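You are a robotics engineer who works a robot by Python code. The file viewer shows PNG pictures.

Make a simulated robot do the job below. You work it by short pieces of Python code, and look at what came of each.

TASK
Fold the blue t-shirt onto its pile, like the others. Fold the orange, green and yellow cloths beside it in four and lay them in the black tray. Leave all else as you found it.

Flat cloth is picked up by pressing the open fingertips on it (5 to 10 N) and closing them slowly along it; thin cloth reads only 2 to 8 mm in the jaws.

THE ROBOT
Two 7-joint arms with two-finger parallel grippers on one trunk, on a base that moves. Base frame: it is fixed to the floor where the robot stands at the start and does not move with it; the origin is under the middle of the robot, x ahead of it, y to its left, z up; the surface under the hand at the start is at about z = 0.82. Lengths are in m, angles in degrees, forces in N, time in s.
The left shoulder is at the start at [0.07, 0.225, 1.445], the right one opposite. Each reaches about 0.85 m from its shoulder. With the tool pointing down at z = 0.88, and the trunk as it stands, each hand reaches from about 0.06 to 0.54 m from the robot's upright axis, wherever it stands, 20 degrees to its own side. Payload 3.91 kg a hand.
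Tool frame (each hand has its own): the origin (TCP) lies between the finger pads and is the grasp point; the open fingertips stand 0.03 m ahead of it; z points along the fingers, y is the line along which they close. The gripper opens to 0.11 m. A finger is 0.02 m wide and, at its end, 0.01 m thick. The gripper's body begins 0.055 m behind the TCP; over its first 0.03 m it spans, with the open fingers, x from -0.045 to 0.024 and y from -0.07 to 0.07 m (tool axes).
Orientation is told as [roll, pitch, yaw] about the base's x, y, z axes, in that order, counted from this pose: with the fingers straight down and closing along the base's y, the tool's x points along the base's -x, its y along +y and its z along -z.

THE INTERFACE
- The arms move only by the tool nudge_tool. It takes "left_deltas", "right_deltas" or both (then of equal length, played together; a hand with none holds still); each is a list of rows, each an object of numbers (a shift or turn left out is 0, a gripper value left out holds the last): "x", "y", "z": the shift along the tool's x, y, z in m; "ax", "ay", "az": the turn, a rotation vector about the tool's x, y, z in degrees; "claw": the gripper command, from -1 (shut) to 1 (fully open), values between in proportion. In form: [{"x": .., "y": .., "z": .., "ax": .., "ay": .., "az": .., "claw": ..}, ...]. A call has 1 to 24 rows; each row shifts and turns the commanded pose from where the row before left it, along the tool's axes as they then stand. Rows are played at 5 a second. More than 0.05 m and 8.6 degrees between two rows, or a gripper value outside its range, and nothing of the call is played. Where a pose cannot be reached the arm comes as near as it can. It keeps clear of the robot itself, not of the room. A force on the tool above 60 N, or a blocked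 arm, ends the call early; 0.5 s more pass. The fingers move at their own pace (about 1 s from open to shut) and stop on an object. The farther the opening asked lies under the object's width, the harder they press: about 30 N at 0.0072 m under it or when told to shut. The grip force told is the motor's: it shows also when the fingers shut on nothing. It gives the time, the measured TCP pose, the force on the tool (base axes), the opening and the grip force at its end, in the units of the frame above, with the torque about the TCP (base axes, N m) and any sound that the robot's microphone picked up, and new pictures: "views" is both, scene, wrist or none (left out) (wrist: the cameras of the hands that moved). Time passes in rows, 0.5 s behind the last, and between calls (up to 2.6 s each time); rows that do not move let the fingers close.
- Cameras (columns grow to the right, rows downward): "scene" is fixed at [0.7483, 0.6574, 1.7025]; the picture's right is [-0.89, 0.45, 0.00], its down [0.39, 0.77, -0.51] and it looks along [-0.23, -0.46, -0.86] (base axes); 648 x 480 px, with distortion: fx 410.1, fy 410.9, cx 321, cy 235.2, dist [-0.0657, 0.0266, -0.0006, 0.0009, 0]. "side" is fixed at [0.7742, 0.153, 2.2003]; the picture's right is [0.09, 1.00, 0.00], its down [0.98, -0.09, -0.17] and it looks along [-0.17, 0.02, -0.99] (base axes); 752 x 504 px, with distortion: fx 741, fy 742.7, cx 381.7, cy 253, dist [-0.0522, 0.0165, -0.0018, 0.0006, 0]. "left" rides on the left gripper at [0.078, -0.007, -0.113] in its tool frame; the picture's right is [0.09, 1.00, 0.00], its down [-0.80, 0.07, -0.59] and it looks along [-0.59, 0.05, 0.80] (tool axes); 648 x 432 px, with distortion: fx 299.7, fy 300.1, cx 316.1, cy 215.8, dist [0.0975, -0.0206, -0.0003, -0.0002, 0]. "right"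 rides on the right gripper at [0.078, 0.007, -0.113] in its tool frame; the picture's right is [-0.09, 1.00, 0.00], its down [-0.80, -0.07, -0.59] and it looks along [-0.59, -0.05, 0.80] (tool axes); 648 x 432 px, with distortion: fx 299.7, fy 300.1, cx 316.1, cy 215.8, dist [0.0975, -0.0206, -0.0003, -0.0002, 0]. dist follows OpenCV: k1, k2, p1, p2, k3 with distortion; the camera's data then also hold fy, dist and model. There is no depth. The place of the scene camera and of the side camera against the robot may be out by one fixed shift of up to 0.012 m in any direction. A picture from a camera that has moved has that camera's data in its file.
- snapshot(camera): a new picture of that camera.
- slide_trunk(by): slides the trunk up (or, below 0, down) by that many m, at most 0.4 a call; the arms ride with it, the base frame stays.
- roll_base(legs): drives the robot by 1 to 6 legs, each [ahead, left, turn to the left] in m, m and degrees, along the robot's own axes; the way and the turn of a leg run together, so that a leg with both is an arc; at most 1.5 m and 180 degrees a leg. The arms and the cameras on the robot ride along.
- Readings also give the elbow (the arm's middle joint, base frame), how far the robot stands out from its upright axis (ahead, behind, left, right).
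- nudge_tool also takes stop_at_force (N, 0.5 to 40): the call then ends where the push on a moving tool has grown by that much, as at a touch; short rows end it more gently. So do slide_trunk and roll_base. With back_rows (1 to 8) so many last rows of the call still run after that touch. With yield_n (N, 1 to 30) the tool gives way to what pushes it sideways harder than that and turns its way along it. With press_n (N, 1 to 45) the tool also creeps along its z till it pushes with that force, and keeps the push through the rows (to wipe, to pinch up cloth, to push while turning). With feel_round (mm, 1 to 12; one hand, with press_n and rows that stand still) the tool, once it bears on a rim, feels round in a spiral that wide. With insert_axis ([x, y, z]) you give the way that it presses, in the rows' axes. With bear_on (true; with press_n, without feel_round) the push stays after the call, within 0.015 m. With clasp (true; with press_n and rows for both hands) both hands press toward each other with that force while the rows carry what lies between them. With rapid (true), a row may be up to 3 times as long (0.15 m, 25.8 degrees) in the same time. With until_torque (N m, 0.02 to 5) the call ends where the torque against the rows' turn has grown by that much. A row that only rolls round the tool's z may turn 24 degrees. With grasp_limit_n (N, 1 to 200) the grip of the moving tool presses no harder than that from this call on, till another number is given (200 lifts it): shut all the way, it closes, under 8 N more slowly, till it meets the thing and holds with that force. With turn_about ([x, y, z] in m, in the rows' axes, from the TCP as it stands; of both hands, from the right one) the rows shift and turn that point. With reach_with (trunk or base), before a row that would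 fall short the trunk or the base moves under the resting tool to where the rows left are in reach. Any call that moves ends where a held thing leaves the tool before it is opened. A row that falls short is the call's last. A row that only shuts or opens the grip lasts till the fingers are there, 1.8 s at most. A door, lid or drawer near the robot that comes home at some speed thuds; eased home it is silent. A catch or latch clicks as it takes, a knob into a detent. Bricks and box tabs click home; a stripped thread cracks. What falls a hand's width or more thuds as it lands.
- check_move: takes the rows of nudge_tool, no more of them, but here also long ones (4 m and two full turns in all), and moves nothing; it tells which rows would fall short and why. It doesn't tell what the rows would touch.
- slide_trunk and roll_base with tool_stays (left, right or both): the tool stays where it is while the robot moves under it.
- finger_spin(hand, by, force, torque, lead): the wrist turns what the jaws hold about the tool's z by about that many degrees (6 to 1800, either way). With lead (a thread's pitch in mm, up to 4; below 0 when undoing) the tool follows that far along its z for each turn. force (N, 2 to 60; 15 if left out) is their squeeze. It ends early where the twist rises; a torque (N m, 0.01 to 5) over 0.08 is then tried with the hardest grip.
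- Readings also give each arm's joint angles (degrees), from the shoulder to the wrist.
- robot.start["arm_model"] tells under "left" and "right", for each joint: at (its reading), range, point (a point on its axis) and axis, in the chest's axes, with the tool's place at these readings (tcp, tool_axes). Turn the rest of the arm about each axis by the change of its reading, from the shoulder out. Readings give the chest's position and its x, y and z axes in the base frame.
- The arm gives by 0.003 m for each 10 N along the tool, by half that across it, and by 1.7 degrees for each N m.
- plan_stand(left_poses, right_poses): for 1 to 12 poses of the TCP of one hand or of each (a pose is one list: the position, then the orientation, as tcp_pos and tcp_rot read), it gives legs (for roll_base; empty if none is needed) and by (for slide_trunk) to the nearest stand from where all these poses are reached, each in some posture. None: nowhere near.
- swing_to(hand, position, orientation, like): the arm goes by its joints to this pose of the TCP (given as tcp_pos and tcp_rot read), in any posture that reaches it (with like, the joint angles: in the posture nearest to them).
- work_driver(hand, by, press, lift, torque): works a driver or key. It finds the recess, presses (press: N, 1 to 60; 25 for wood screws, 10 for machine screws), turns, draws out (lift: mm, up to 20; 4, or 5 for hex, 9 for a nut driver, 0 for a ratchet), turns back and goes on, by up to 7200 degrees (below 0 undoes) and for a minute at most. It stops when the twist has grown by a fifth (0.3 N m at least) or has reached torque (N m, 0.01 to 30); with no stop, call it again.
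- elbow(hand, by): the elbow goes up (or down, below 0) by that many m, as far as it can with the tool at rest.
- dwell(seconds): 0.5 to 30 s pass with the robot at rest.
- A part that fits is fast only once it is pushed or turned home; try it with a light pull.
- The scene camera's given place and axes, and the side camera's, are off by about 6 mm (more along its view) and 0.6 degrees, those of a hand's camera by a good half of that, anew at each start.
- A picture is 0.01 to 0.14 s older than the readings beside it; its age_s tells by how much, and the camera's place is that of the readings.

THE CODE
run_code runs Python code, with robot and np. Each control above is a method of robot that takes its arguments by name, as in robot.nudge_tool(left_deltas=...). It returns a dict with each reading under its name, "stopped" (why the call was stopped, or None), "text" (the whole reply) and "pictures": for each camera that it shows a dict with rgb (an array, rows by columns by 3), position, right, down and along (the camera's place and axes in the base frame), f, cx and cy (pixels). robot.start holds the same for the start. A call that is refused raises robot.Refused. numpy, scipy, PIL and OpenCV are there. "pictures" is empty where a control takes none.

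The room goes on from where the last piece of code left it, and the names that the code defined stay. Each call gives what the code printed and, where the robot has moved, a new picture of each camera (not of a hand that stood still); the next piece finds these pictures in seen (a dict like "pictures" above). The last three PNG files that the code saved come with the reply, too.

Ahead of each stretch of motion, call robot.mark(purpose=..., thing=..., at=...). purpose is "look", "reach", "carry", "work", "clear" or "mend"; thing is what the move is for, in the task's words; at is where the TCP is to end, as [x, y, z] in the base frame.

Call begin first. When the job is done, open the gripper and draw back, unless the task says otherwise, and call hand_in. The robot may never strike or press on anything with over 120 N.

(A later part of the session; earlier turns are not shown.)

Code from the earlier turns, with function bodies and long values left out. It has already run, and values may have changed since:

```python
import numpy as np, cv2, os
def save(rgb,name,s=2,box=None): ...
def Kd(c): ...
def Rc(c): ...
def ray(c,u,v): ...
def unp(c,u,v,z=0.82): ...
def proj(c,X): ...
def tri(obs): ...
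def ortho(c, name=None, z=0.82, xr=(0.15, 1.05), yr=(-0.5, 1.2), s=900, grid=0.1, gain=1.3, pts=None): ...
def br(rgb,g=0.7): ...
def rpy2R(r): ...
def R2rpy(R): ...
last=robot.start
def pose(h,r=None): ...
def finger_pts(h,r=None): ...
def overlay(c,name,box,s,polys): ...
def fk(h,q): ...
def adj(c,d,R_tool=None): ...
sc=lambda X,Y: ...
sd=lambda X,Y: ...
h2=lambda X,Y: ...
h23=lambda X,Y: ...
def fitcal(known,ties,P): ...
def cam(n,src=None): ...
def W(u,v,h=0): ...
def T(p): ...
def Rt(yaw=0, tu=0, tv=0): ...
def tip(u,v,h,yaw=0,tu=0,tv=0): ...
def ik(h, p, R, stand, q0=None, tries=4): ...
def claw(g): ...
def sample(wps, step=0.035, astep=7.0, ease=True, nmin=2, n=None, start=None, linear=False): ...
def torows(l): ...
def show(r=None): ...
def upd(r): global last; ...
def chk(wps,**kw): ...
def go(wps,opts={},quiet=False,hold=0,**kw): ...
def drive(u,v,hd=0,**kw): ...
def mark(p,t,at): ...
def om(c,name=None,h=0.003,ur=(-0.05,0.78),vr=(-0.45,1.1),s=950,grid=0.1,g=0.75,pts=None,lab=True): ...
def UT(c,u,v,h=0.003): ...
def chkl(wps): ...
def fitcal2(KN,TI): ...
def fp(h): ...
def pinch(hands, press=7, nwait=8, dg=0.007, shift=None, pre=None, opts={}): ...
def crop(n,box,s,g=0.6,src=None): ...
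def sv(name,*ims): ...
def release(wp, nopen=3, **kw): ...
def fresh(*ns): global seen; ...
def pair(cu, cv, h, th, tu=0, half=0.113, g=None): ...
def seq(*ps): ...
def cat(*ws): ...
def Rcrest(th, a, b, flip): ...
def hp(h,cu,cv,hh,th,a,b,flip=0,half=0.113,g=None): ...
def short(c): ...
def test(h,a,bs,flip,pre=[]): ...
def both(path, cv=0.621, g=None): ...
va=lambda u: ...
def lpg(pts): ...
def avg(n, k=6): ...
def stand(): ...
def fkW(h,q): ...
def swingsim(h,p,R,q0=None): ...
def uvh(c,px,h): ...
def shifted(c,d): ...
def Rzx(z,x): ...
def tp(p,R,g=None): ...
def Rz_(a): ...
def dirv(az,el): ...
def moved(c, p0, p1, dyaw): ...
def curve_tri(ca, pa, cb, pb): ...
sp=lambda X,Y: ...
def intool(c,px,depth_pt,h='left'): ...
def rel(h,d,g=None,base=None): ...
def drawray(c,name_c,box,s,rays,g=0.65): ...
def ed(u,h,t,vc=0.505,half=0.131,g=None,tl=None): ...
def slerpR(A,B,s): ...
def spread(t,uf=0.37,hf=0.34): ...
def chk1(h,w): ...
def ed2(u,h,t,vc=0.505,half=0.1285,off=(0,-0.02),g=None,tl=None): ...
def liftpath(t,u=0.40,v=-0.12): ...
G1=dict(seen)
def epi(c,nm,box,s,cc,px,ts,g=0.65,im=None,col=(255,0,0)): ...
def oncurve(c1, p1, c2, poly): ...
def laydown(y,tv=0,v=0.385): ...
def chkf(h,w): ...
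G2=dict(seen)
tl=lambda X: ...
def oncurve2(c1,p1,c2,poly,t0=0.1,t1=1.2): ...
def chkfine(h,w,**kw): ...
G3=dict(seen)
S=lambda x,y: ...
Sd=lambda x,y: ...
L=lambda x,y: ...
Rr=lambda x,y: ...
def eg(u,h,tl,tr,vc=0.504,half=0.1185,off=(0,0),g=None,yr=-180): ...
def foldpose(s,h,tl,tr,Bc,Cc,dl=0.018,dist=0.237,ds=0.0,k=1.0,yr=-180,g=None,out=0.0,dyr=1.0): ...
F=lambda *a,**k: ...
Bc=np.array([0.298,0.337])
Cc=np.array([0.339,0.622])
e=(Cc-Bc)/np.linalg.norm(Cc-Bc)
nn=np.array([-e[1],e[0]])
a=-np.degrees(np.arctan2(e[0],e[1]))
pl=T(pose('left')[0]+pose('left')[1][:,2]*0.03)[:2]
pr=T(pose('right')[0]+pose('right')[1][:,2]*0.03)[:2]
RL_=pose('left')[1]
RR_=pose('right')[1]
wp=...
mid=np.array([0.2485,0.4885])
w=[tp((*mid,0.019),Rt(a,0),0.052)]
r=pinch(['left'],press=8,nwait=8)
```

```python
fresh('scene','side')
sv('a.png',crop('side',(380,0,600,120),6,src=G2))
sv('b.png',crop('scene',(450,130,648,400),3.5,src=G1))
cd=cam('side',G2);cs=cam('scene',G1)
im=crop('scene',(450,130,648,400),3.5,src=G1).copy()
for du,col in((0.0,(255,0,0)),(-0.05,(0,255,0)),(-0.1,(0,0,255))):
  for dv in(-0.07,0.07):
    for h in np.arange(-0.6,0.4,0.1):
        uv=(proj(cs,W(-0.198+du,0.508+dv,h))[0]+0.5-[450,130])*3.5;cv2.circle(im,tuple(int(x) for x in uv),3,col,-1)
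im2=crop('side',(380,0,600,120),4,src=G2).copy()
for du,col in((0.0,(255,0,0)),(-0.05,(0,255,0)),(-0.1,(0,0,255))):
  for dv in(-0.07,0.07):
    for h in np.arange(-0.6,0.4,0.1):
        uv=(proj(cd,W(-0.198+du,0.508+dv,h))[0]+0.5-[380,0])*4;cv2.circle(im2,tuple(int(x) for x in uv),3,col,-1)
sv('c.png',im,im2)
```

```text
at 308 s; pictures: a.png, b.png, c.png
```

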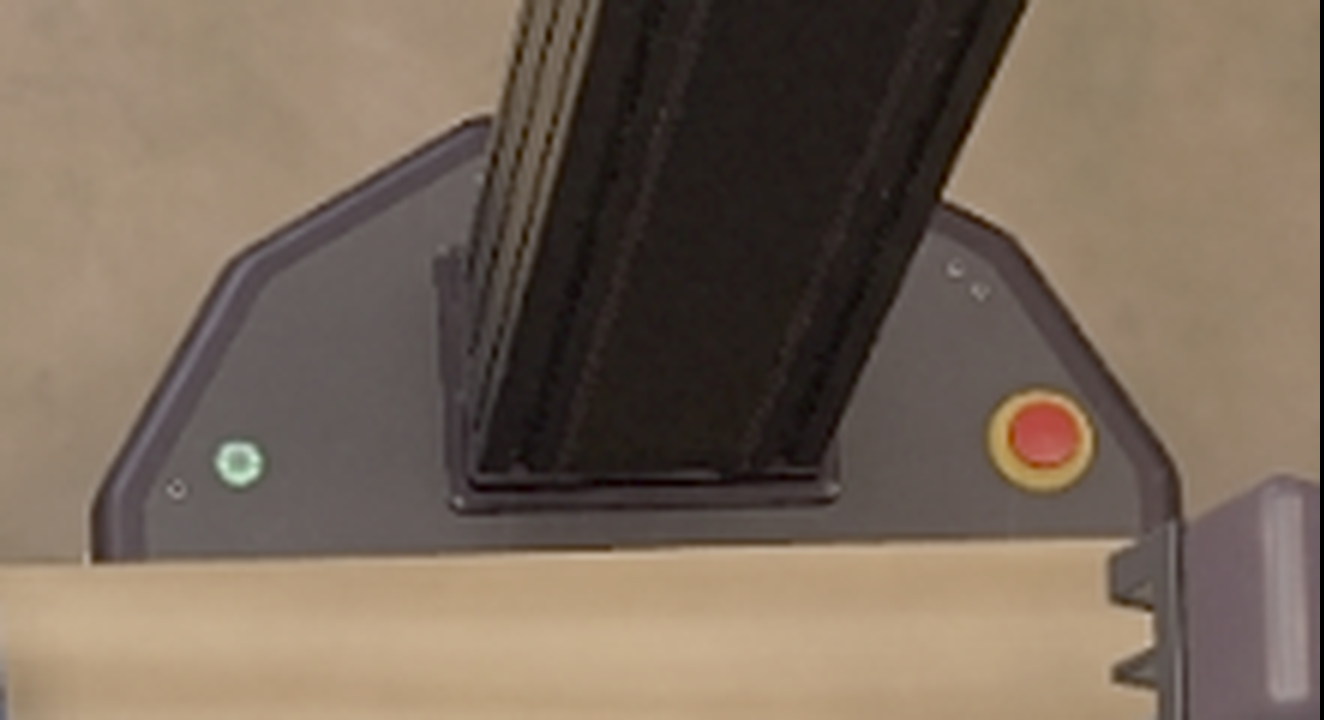

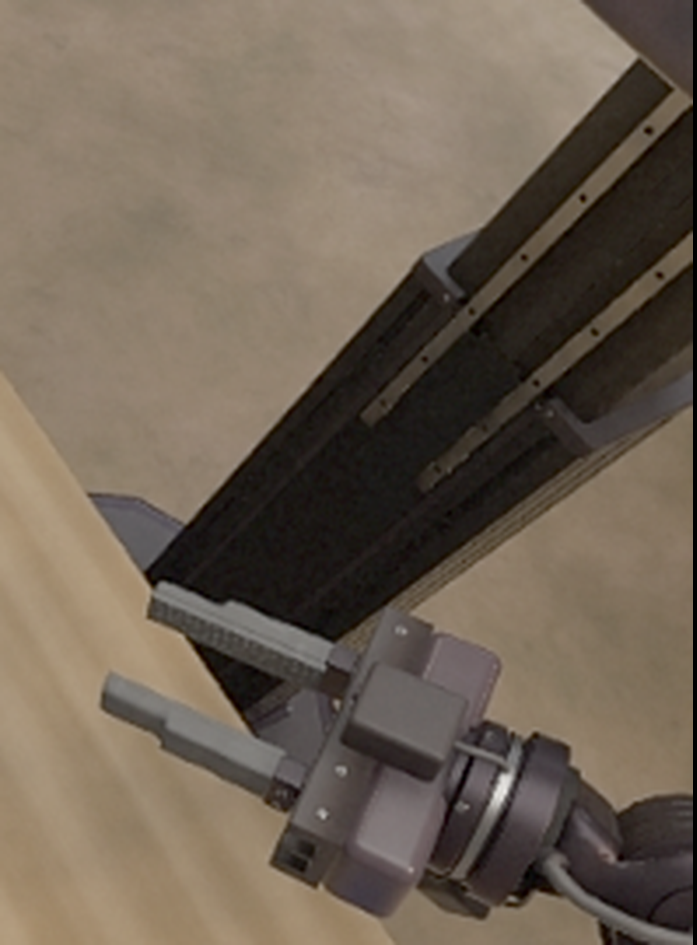

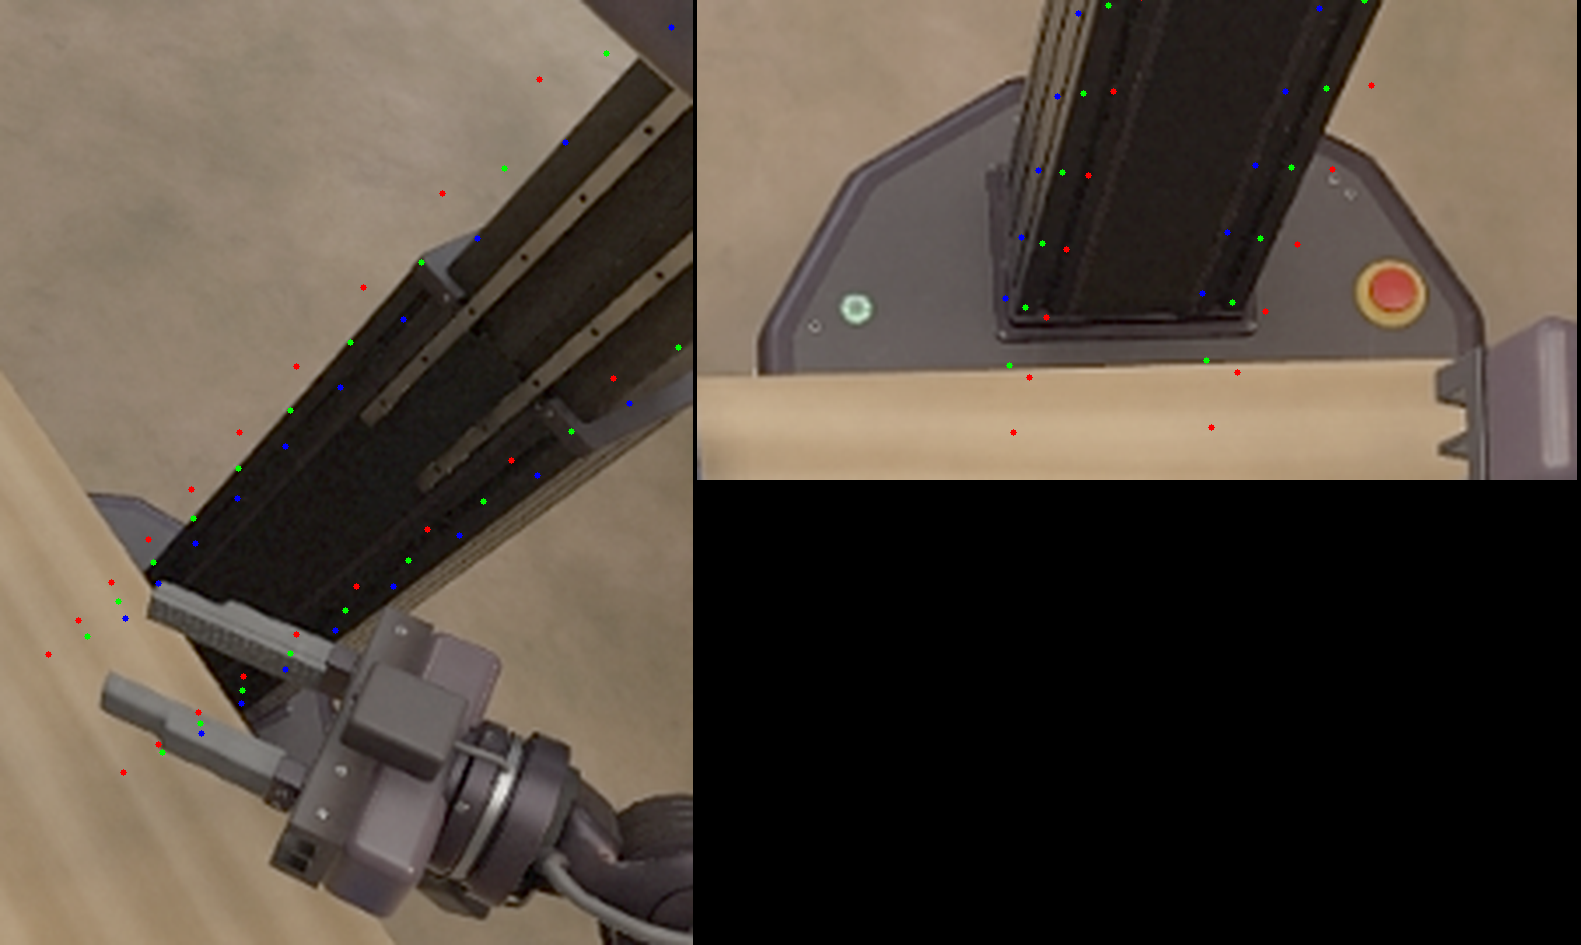

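```python
p0=T(pose('left')[0]+pose('left')[1][:,2]*0.03)
wp={'left':[tip(p0[0]+0.001,p0[1],0.06,a),tip(p0[0]+0.004,p0[1]+0.003,0.145,a),tip(0.32,0.535,0.215,-48,3),tip(0.45,0.595,0.24,-96,12)],
    'right':[tip(0.285,0.21,0.20,-95,12),tip(0.29,0.20,0.20,-80,13),tip(0.31,0.19,0.195,-58,14),tip(0.335,0.19,0.19,-36,15)]}
r=chk(wp,step=0.022,astep=6.5)
if 'every row' in r['text']:
    mark('carry','green cloth',wp['left'][-1][0])
    r=go(wp,step=0.022,astep=6.5)
```

```text
rows 22 every row is in reach
rows 22
left tip(T) [0.4497 0.5962 0.2357] rot [11.9, 1.6, -99.5] F [0.3, 0.3, -1.0] gap 0.0073 19.0 q [90, 8, -115, 54, -61, 5, 44] elb h 0.62
right tip(T) [0.3349 0.1907 0.1898] rot [8.9, -12.0, -40.8] F [0.7, -0.4, -0.9] gap 0.0389 0.1 q [9, -2, 20, 97, -17, -90, 34] elb h 0.33
t 313.2 stopped None base [0.0387, 0.5199, -3.3] chest z 1.4473
["left joints allow a turn about the tool's z of: [240.0, -300.0]", "right joints allow a turn about the tool's z of: [220.0, -260.0]"]
at 314 s; pictures: scene, right, left, side
```

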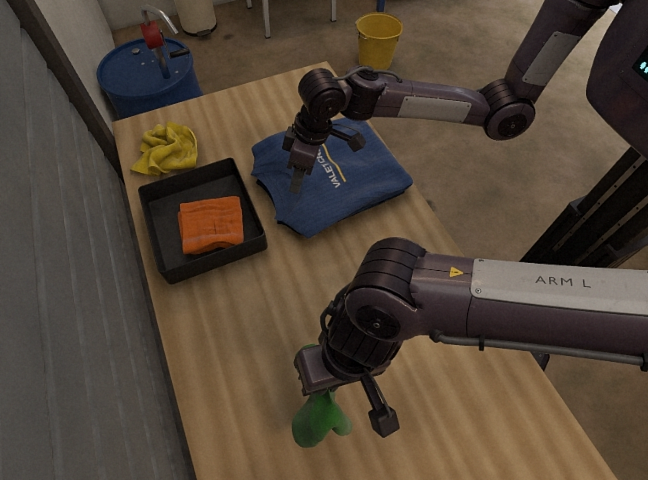

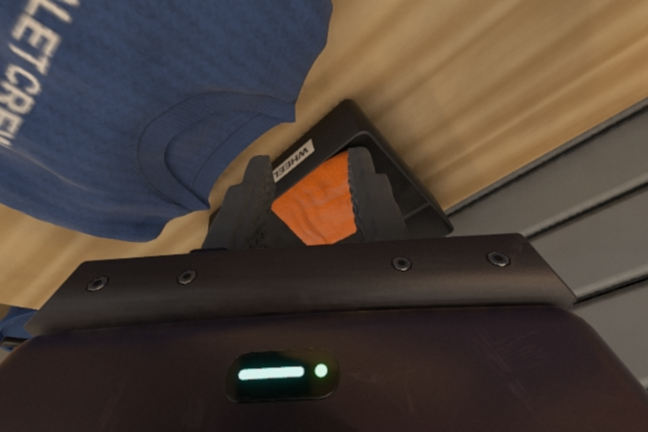

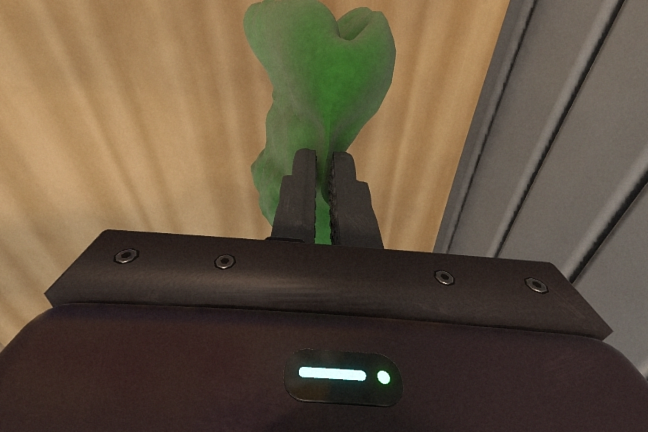

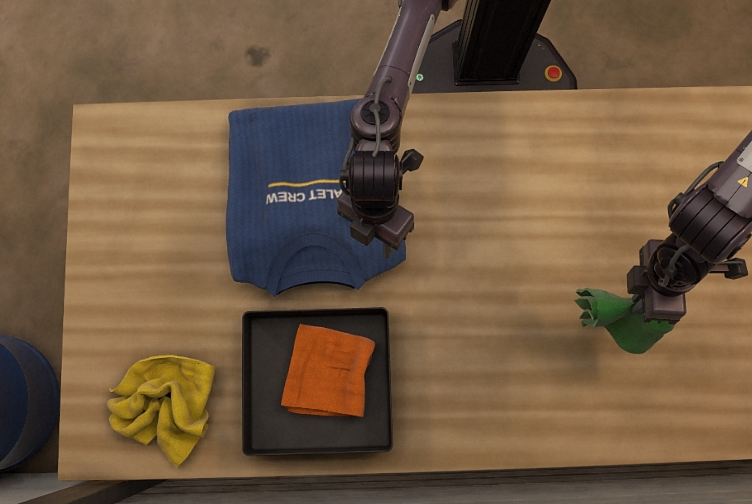

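```python
mark('carry','green cloth',pose('left')[0]+W(-0.055,0.0)-W(-0.198,0.508))
r=drive(-0.055,0.0)
```

```text
base T [-0.054  0.009  0.   ]
left tip(T) [0.5939 0.097  0.2356] rot [11.8, 1.7, -99.3] F [0.0, 1.3, -1.8] gap 0.0073 18.4 q [90, 8, -115, 55, -61, 5, 44] elb h 0.62
right tip(T) [ 0.4812 -0.3088  0.1896] rot [8.9, -12.0, -40.6] F [1.3, 0.4, -1.6] gap 0.0389 0.0 q [9, -2, 20, 97, -17, -90, 34] elb h 0.33
t 318.9 stopped None base [0.1509, 0.0123, -3.5] chest z 1.4473
at 320 s; pictures: scene, right, left, side
```

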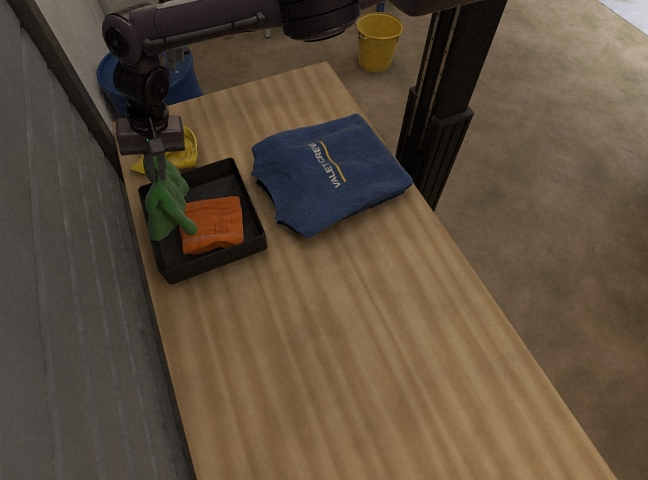

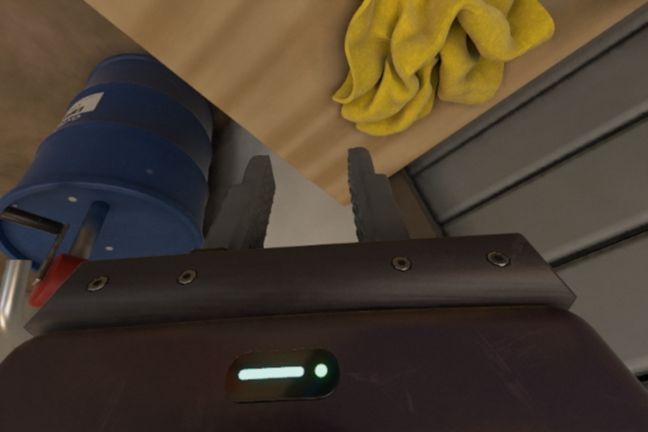

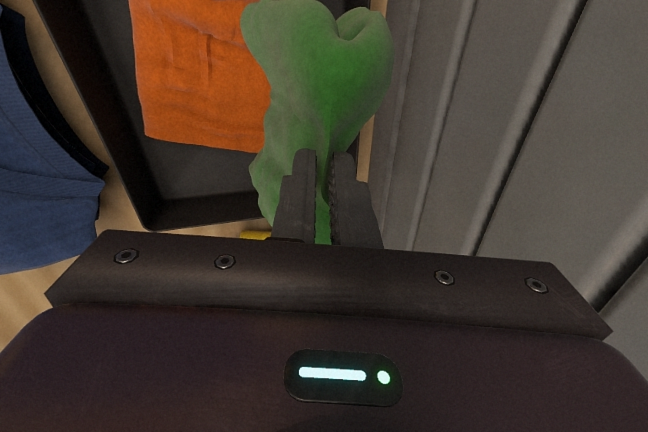

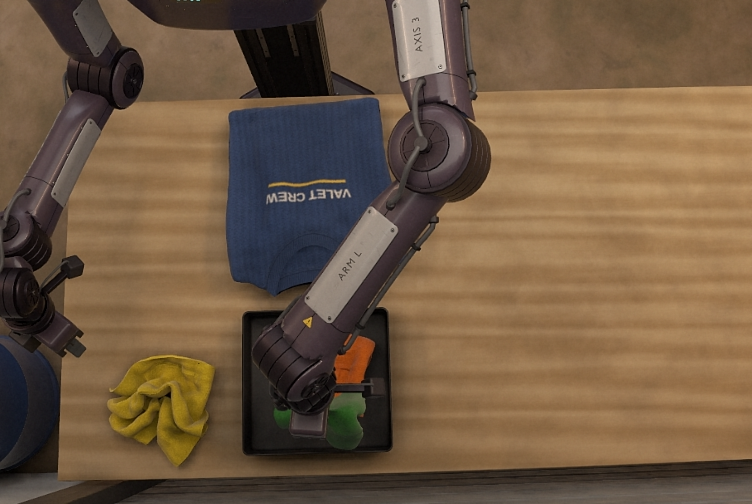

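```python
for n in('scene','side','left','right'): avg(n,5)
G4=dict(seen)
sv('a.png',crop('scene',(100,110,290,300),5),crop('side',(230,290,420,480),4.6))
sv('b.png',crop('left',(200,0,450,260),3.4),crop('right',(150,0,648,260),2))
```

```text
at 320 s; pictures: a.png, b.png
```

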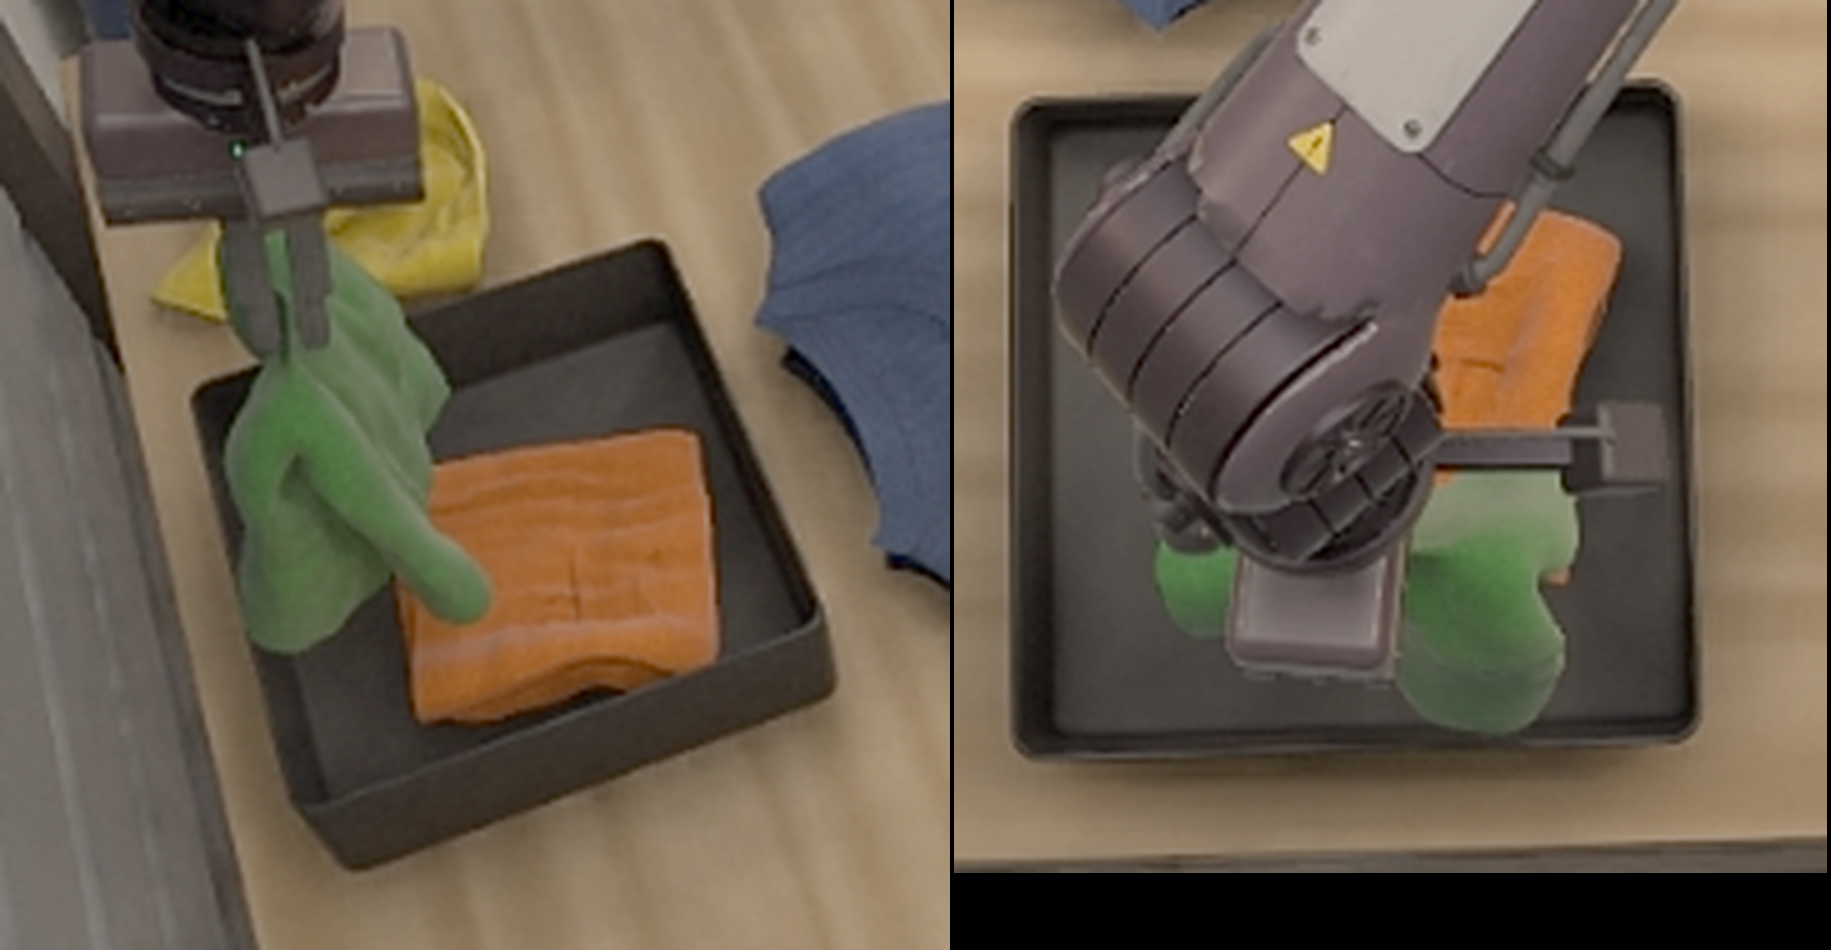

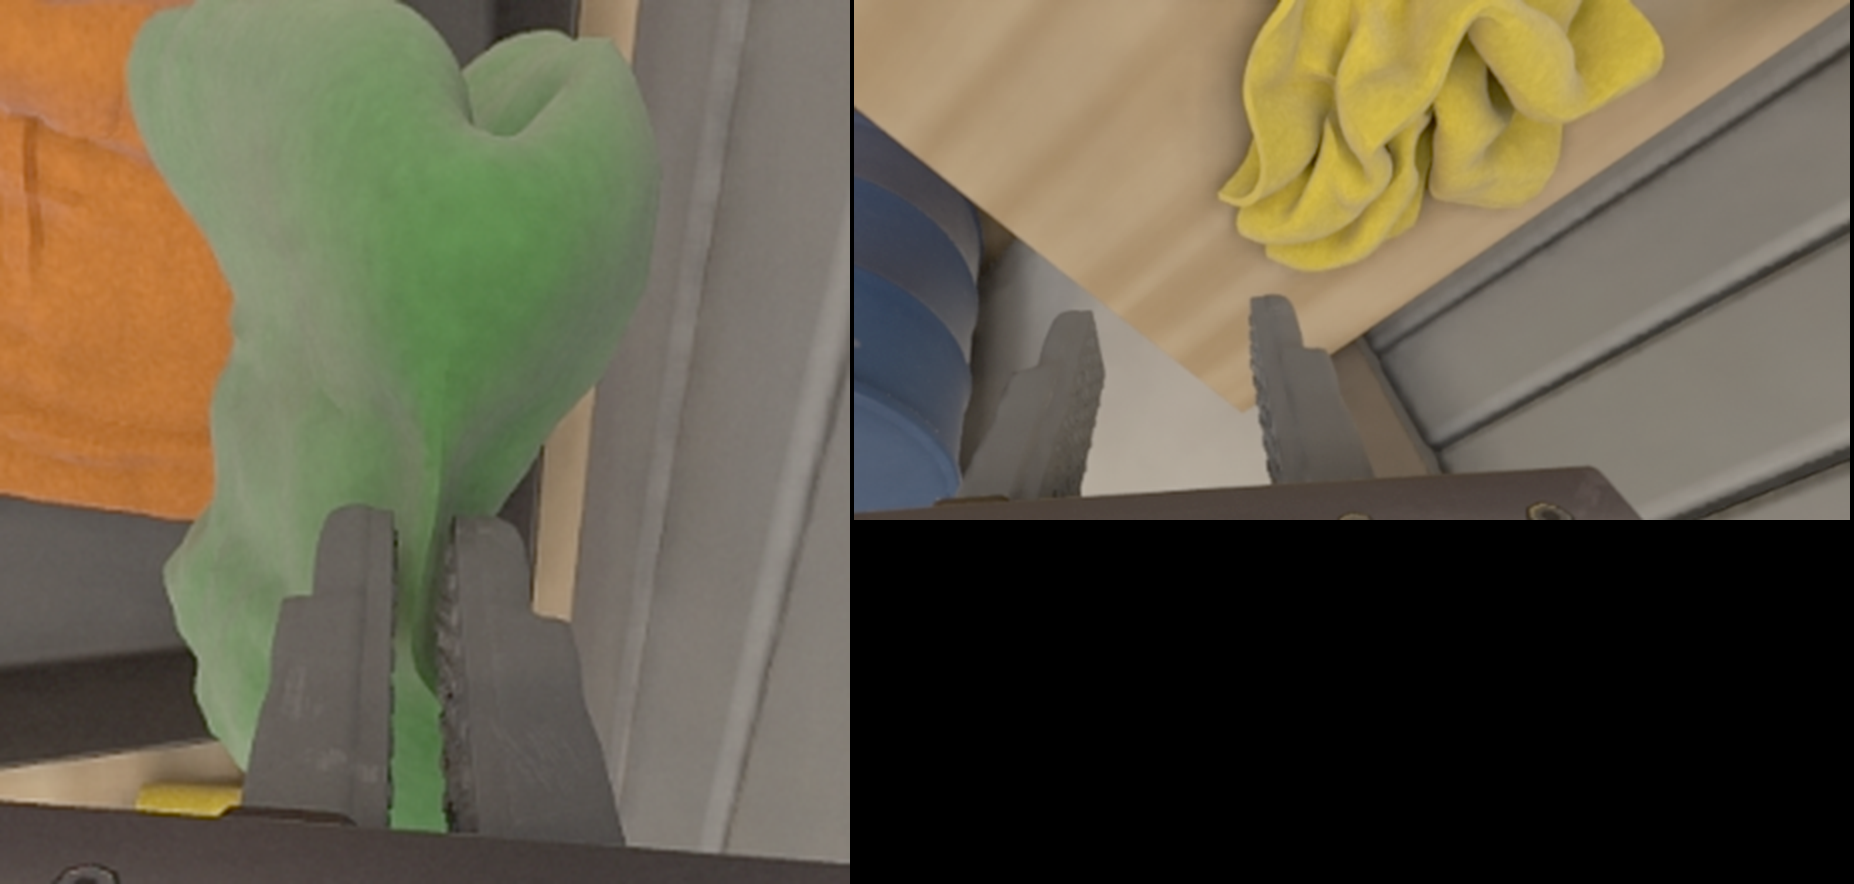

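```python
cl,cr,cs,cd=[cam(n,G4) for n in('left','right','scene','side')]
S=lambda x,y:(100+x/5-0.5,110+y/5-0.5)
Sd=lambda x,y:(230+(x-954)/4.6-0.5,290+y/4.6-0.5)
L=lambda x,y:(200+x/3.4-0.5,y/3.4-0.5)
tpL=T(pose('left')[0]+pose('left')[1][:,2]*0.03)
def line(c,px,hs): return [(h,(UT(c,*px,h)-tpL).round(3).tolist()) for h in hs]
print('near lobe',line(cs,S(470,612),(0.08,0.1,0.12,0.14)))
print('far lobe',line(cs,S(280,645),(0.08,0.1,0.12,0.14)))
print('near open corner',line(cs,S(447,390),(0.08,0.1,0.12,0.14)))
print('left near lobe',line(cl,L(150,30),(0.08,0.1,0.12,0.14)))
print('left far lobe',line(cl,L(560,35),(0.08,0.1,0.12,0.14)))
print('left near open',line(cl,L(167,575),(0.08,0.1,0.12,0.14)))
print('side far lobe',line(cd,Sd(1500,730),(0.08,0.1,0.12,0.14)))
# same hang seen before the drive
cd0=cam('side',seen) 
fresh('side')
sv('a.png',crop('left',(100,0,450,160),4,src=G4))
```

```text
near lobe [(0.08, [-0.02, 0.048, -0.156]), (0.1, [-0.022, 0.062, -0.136]), (0.12, [-0.024, 0.076, -0.116]), (0.14, [-0.025, 0.09, -0.096])]
far lobe [(0.08, [0.064, 0.03, -0.156]), (0.1, [0.06, 0.044, -0.136]), (0.12, [0.056, 0.059, -0.116]), (0.14, [0.052, 0.073, -0.096])]
near open corner [(0.08, [-0.041, -0.081, -0.156]), (0.1, [-0.043, -0.064, -0.136]), (0.12, [-0.044, -0.046, -0.116]), (0.14, [-0.045, -0.029, -0.096])]
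left near lobe [(0.08, [-0.025, 0.06, -0.156]), (0.1, [-0.025, 0.061, -0.136]), (0.12, [-0.026, 0.062, -0.116]), (0.14, [-0.026, 0.063, -0.096])]
left far lobe [(0.08, [0.073, 0.057, -0.156]), (0.1, [0.066, 0.058, -0.136]), (0.12, [0.059, 0.059, -0.116]), (0.14, [0.052, 0.06, -0.096])]
left near open [(0.08, [-0.042, -0.074, -0.156]), (0.1, [-0.041, -0.064, -0.136]), (0.12, [-0.04, -0.054, -0.116]), (0.14, [-0.04, -0.044, -0.096])]
side far lobe [(0.08, [0.071, 0.036, -0.156]), (0.1, [0.069, 0.037, -0.136]), (0.12, [0.068, 0.038, -0.116]), (0.14, [0.066, 0.039, -0.096])]
at 320 s; pictures: a.png
```

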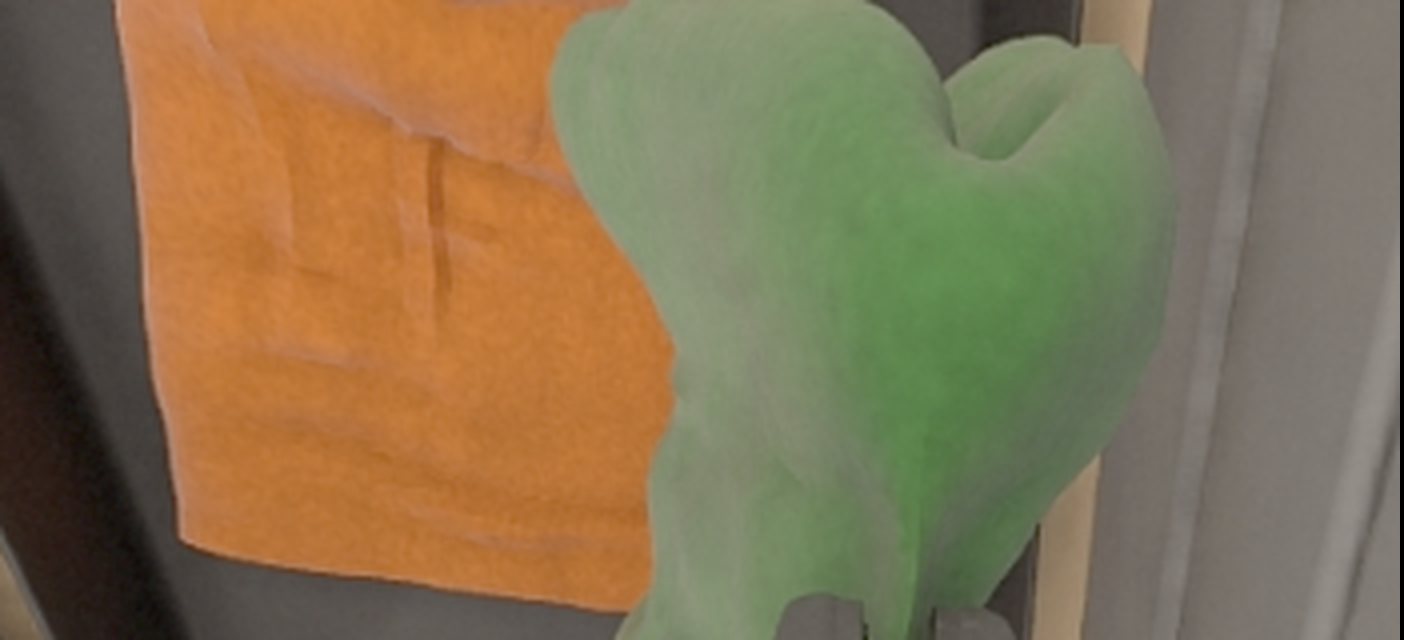

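```python
cdG=cam('side',G3)
print([UT(cdG,*p,0.018).round(3).tolist() for p in[(281,404),(363,416),(375,341),(299,324)]])
yw=-98
def tv_(u): return 0.098+(u-0.54)*(-0.12)
path1=[tip(0.597,tv_(0.597),0.19,yw,12),tip(0.613,tv_(0.613),0.174,yw,13),tip(0.627,tv_(0.627),0.161,yw,14),tip(0.612,tv_(0.612),0.153,yw,12),tip(0.578,tv_(0.578),0.151,yw,7),tip(0.543,tv_(0.543),0.145,yw,3)]
path2=[tip(0.506,tv_(0.506),0.118,yw,0),tip(0.482,tv_(0.482),0.08,yw,2),tip(0.474,tv_(0.474),0.046,yw,10)]
r=chk({'left':path1},step=0.015);r2=chk({'left':path1+path2},step=0.015)
```

```text
[[0.589, 0.012, 0.018], [0.614, 0.159, 0.018], [0.481, 0.184, 0.018], [0.446, 0.046, 0.018]]
rows 13 every row is in reach
rows 22 every row is in reach
at 320 s; pictures: scene, side
```

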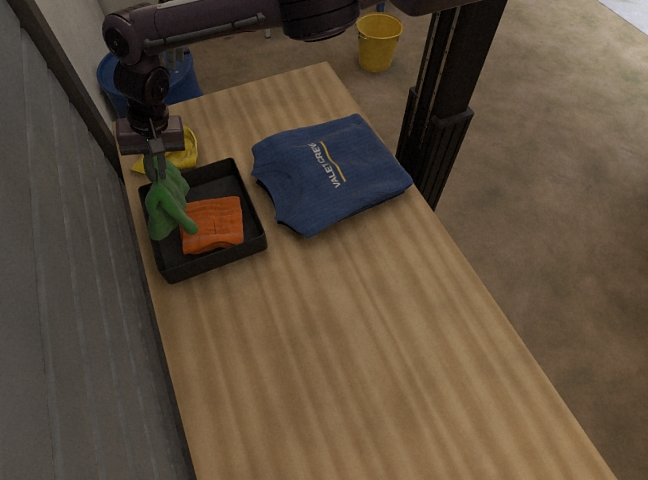

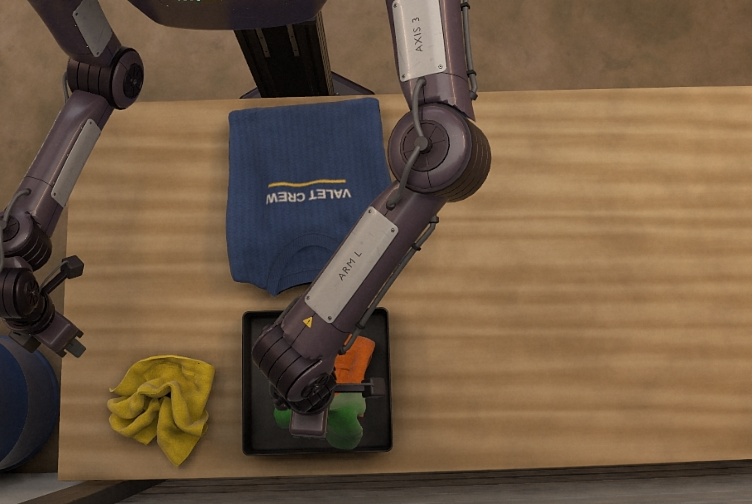

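```python
mark('carry','green cloth',path2[-1][0])
r=go({'left':path1},step=0.015)
for n in('scene','left'): avg(n,3)
sv('a.png',crop('scene',(110,130,290,300),5),crop('left',(150,0,648,260),2))
```

```text
rows 13
left tip(T) [0.5432 0.0981 0.1474] rot [3.1, 0.5, -101.6] F [0.4, 1.3, -0.2] gap 0.007 18.2 q [80, 5, -116, 47, -61, 7, 38] elb h 0.57
right tip(T) [ 0.481  -0.3079  0.19  ] rot [8.9, -12.0, -40.6] F [1.1, 0.2, -2.1] gap 0.0389 0.0 q [9, -2, 20, 97, -17, -90, 34] elb h 0.33
t 323.1 stopped None base [0.1508, 0.0123, -3.5] chest z 1.4473
["left joints allow a turn about the tool's z of: [230.0, -280.0]"]
at 324 s; pictures: scene, left, side, a.png
```

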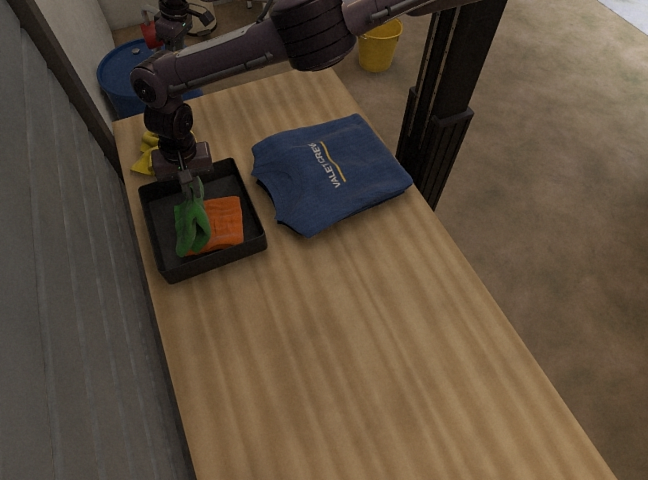

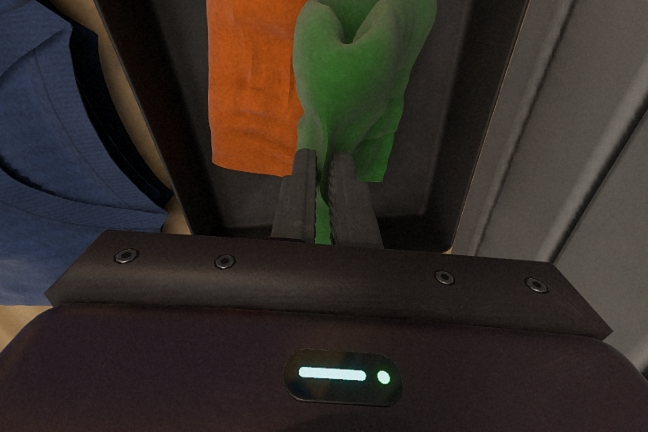

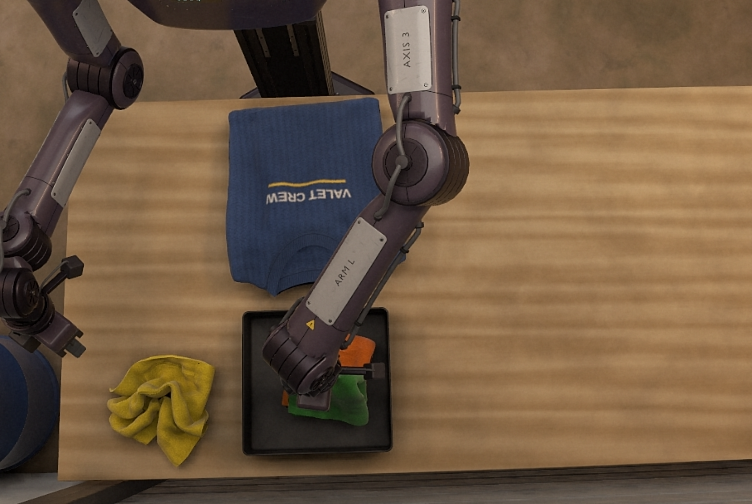

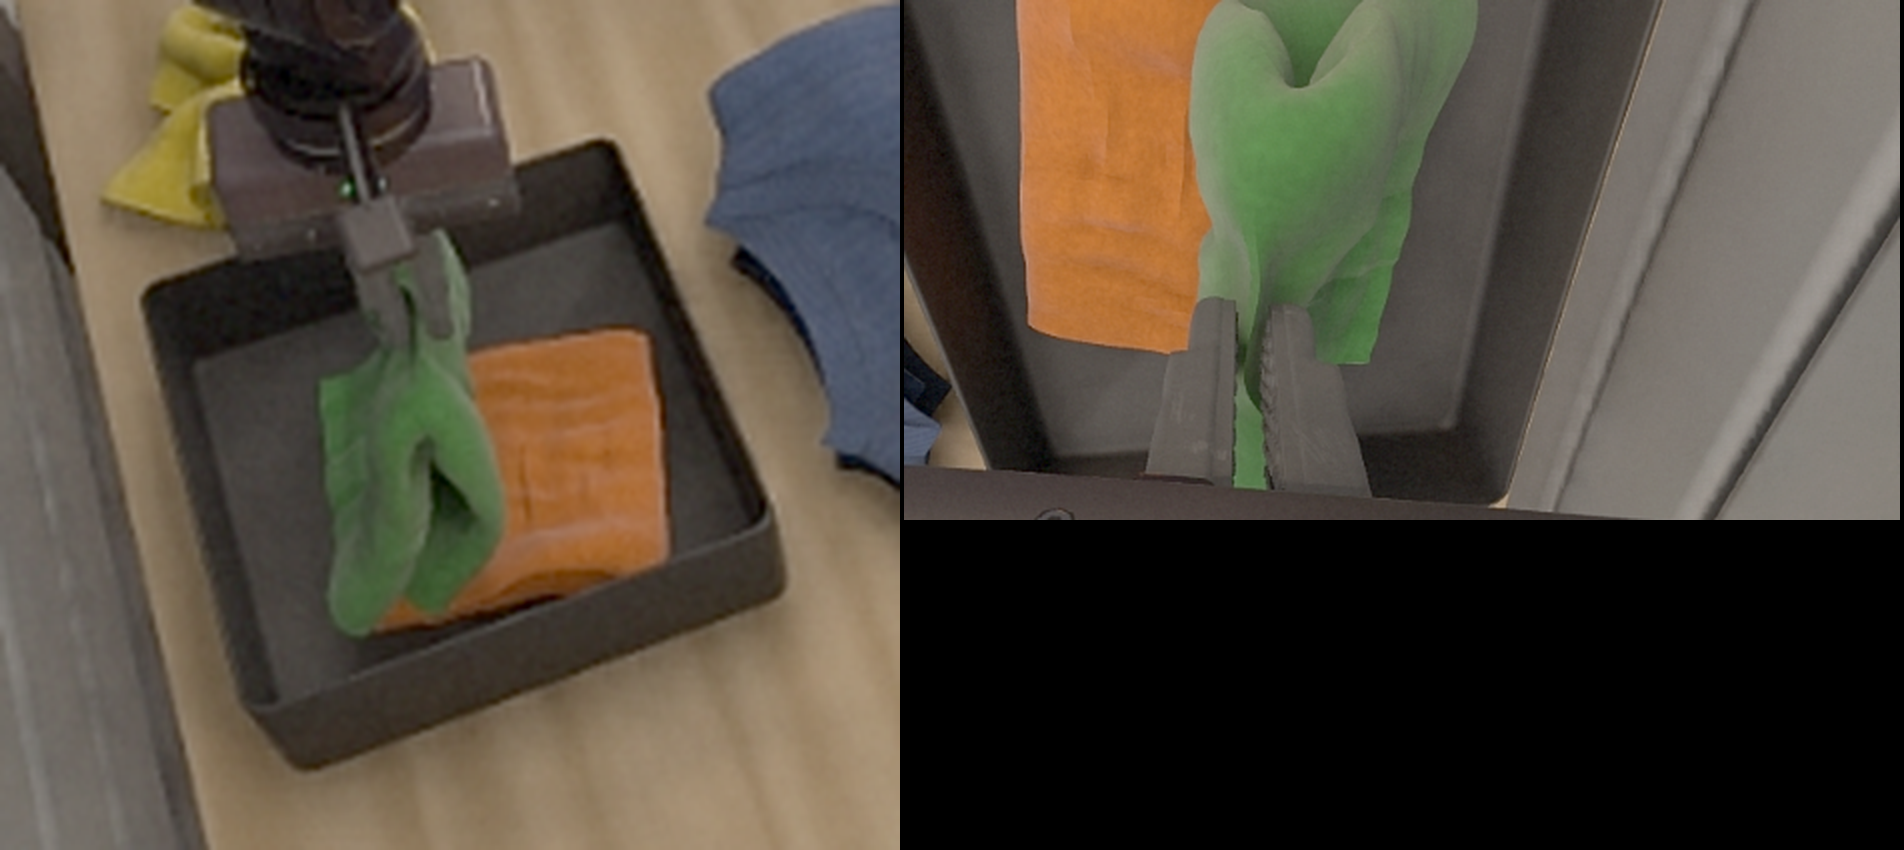

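```python
r=go({'left':path2},step=0.018)
for n in('scene','left','side'): avg(n,3)
avg('right',8)
sv('a.png',crop('scene',(110,130,290,300),5),crop('left',(150,0,648,260),2))
sv('b.png',crop('right',(315,20,445,145),7),crop('side',(95,345,175,445),8))
```

```text
rows 9
left tip(T) [0.4739 0.1053 0.0468] rot [9.8, 1.4, -101.5] F [-1.3, 1.6, 0.3] gap 0.007 18.4 q [70, 13, -119, 62, -46, -11, 45] elb h 0.52
right tip(T) [ 0.481 -0.308  0.19 ] rot [8.9, -12.0, -40.6] F [1.4, 0.0, -2.3] gap 0.0389 0.0 q [9, -2, 20, 96, -17, -90, 34] elb h 0.33
t 326.6 stopped None base [0.1508, 0.0123, -3.5] chest z 1.4473
["left joints allow a turn about the tool's z of: [230.0, -270.0]"]
at 327 s; pictures: scene, left, side, a.png, b.png
```

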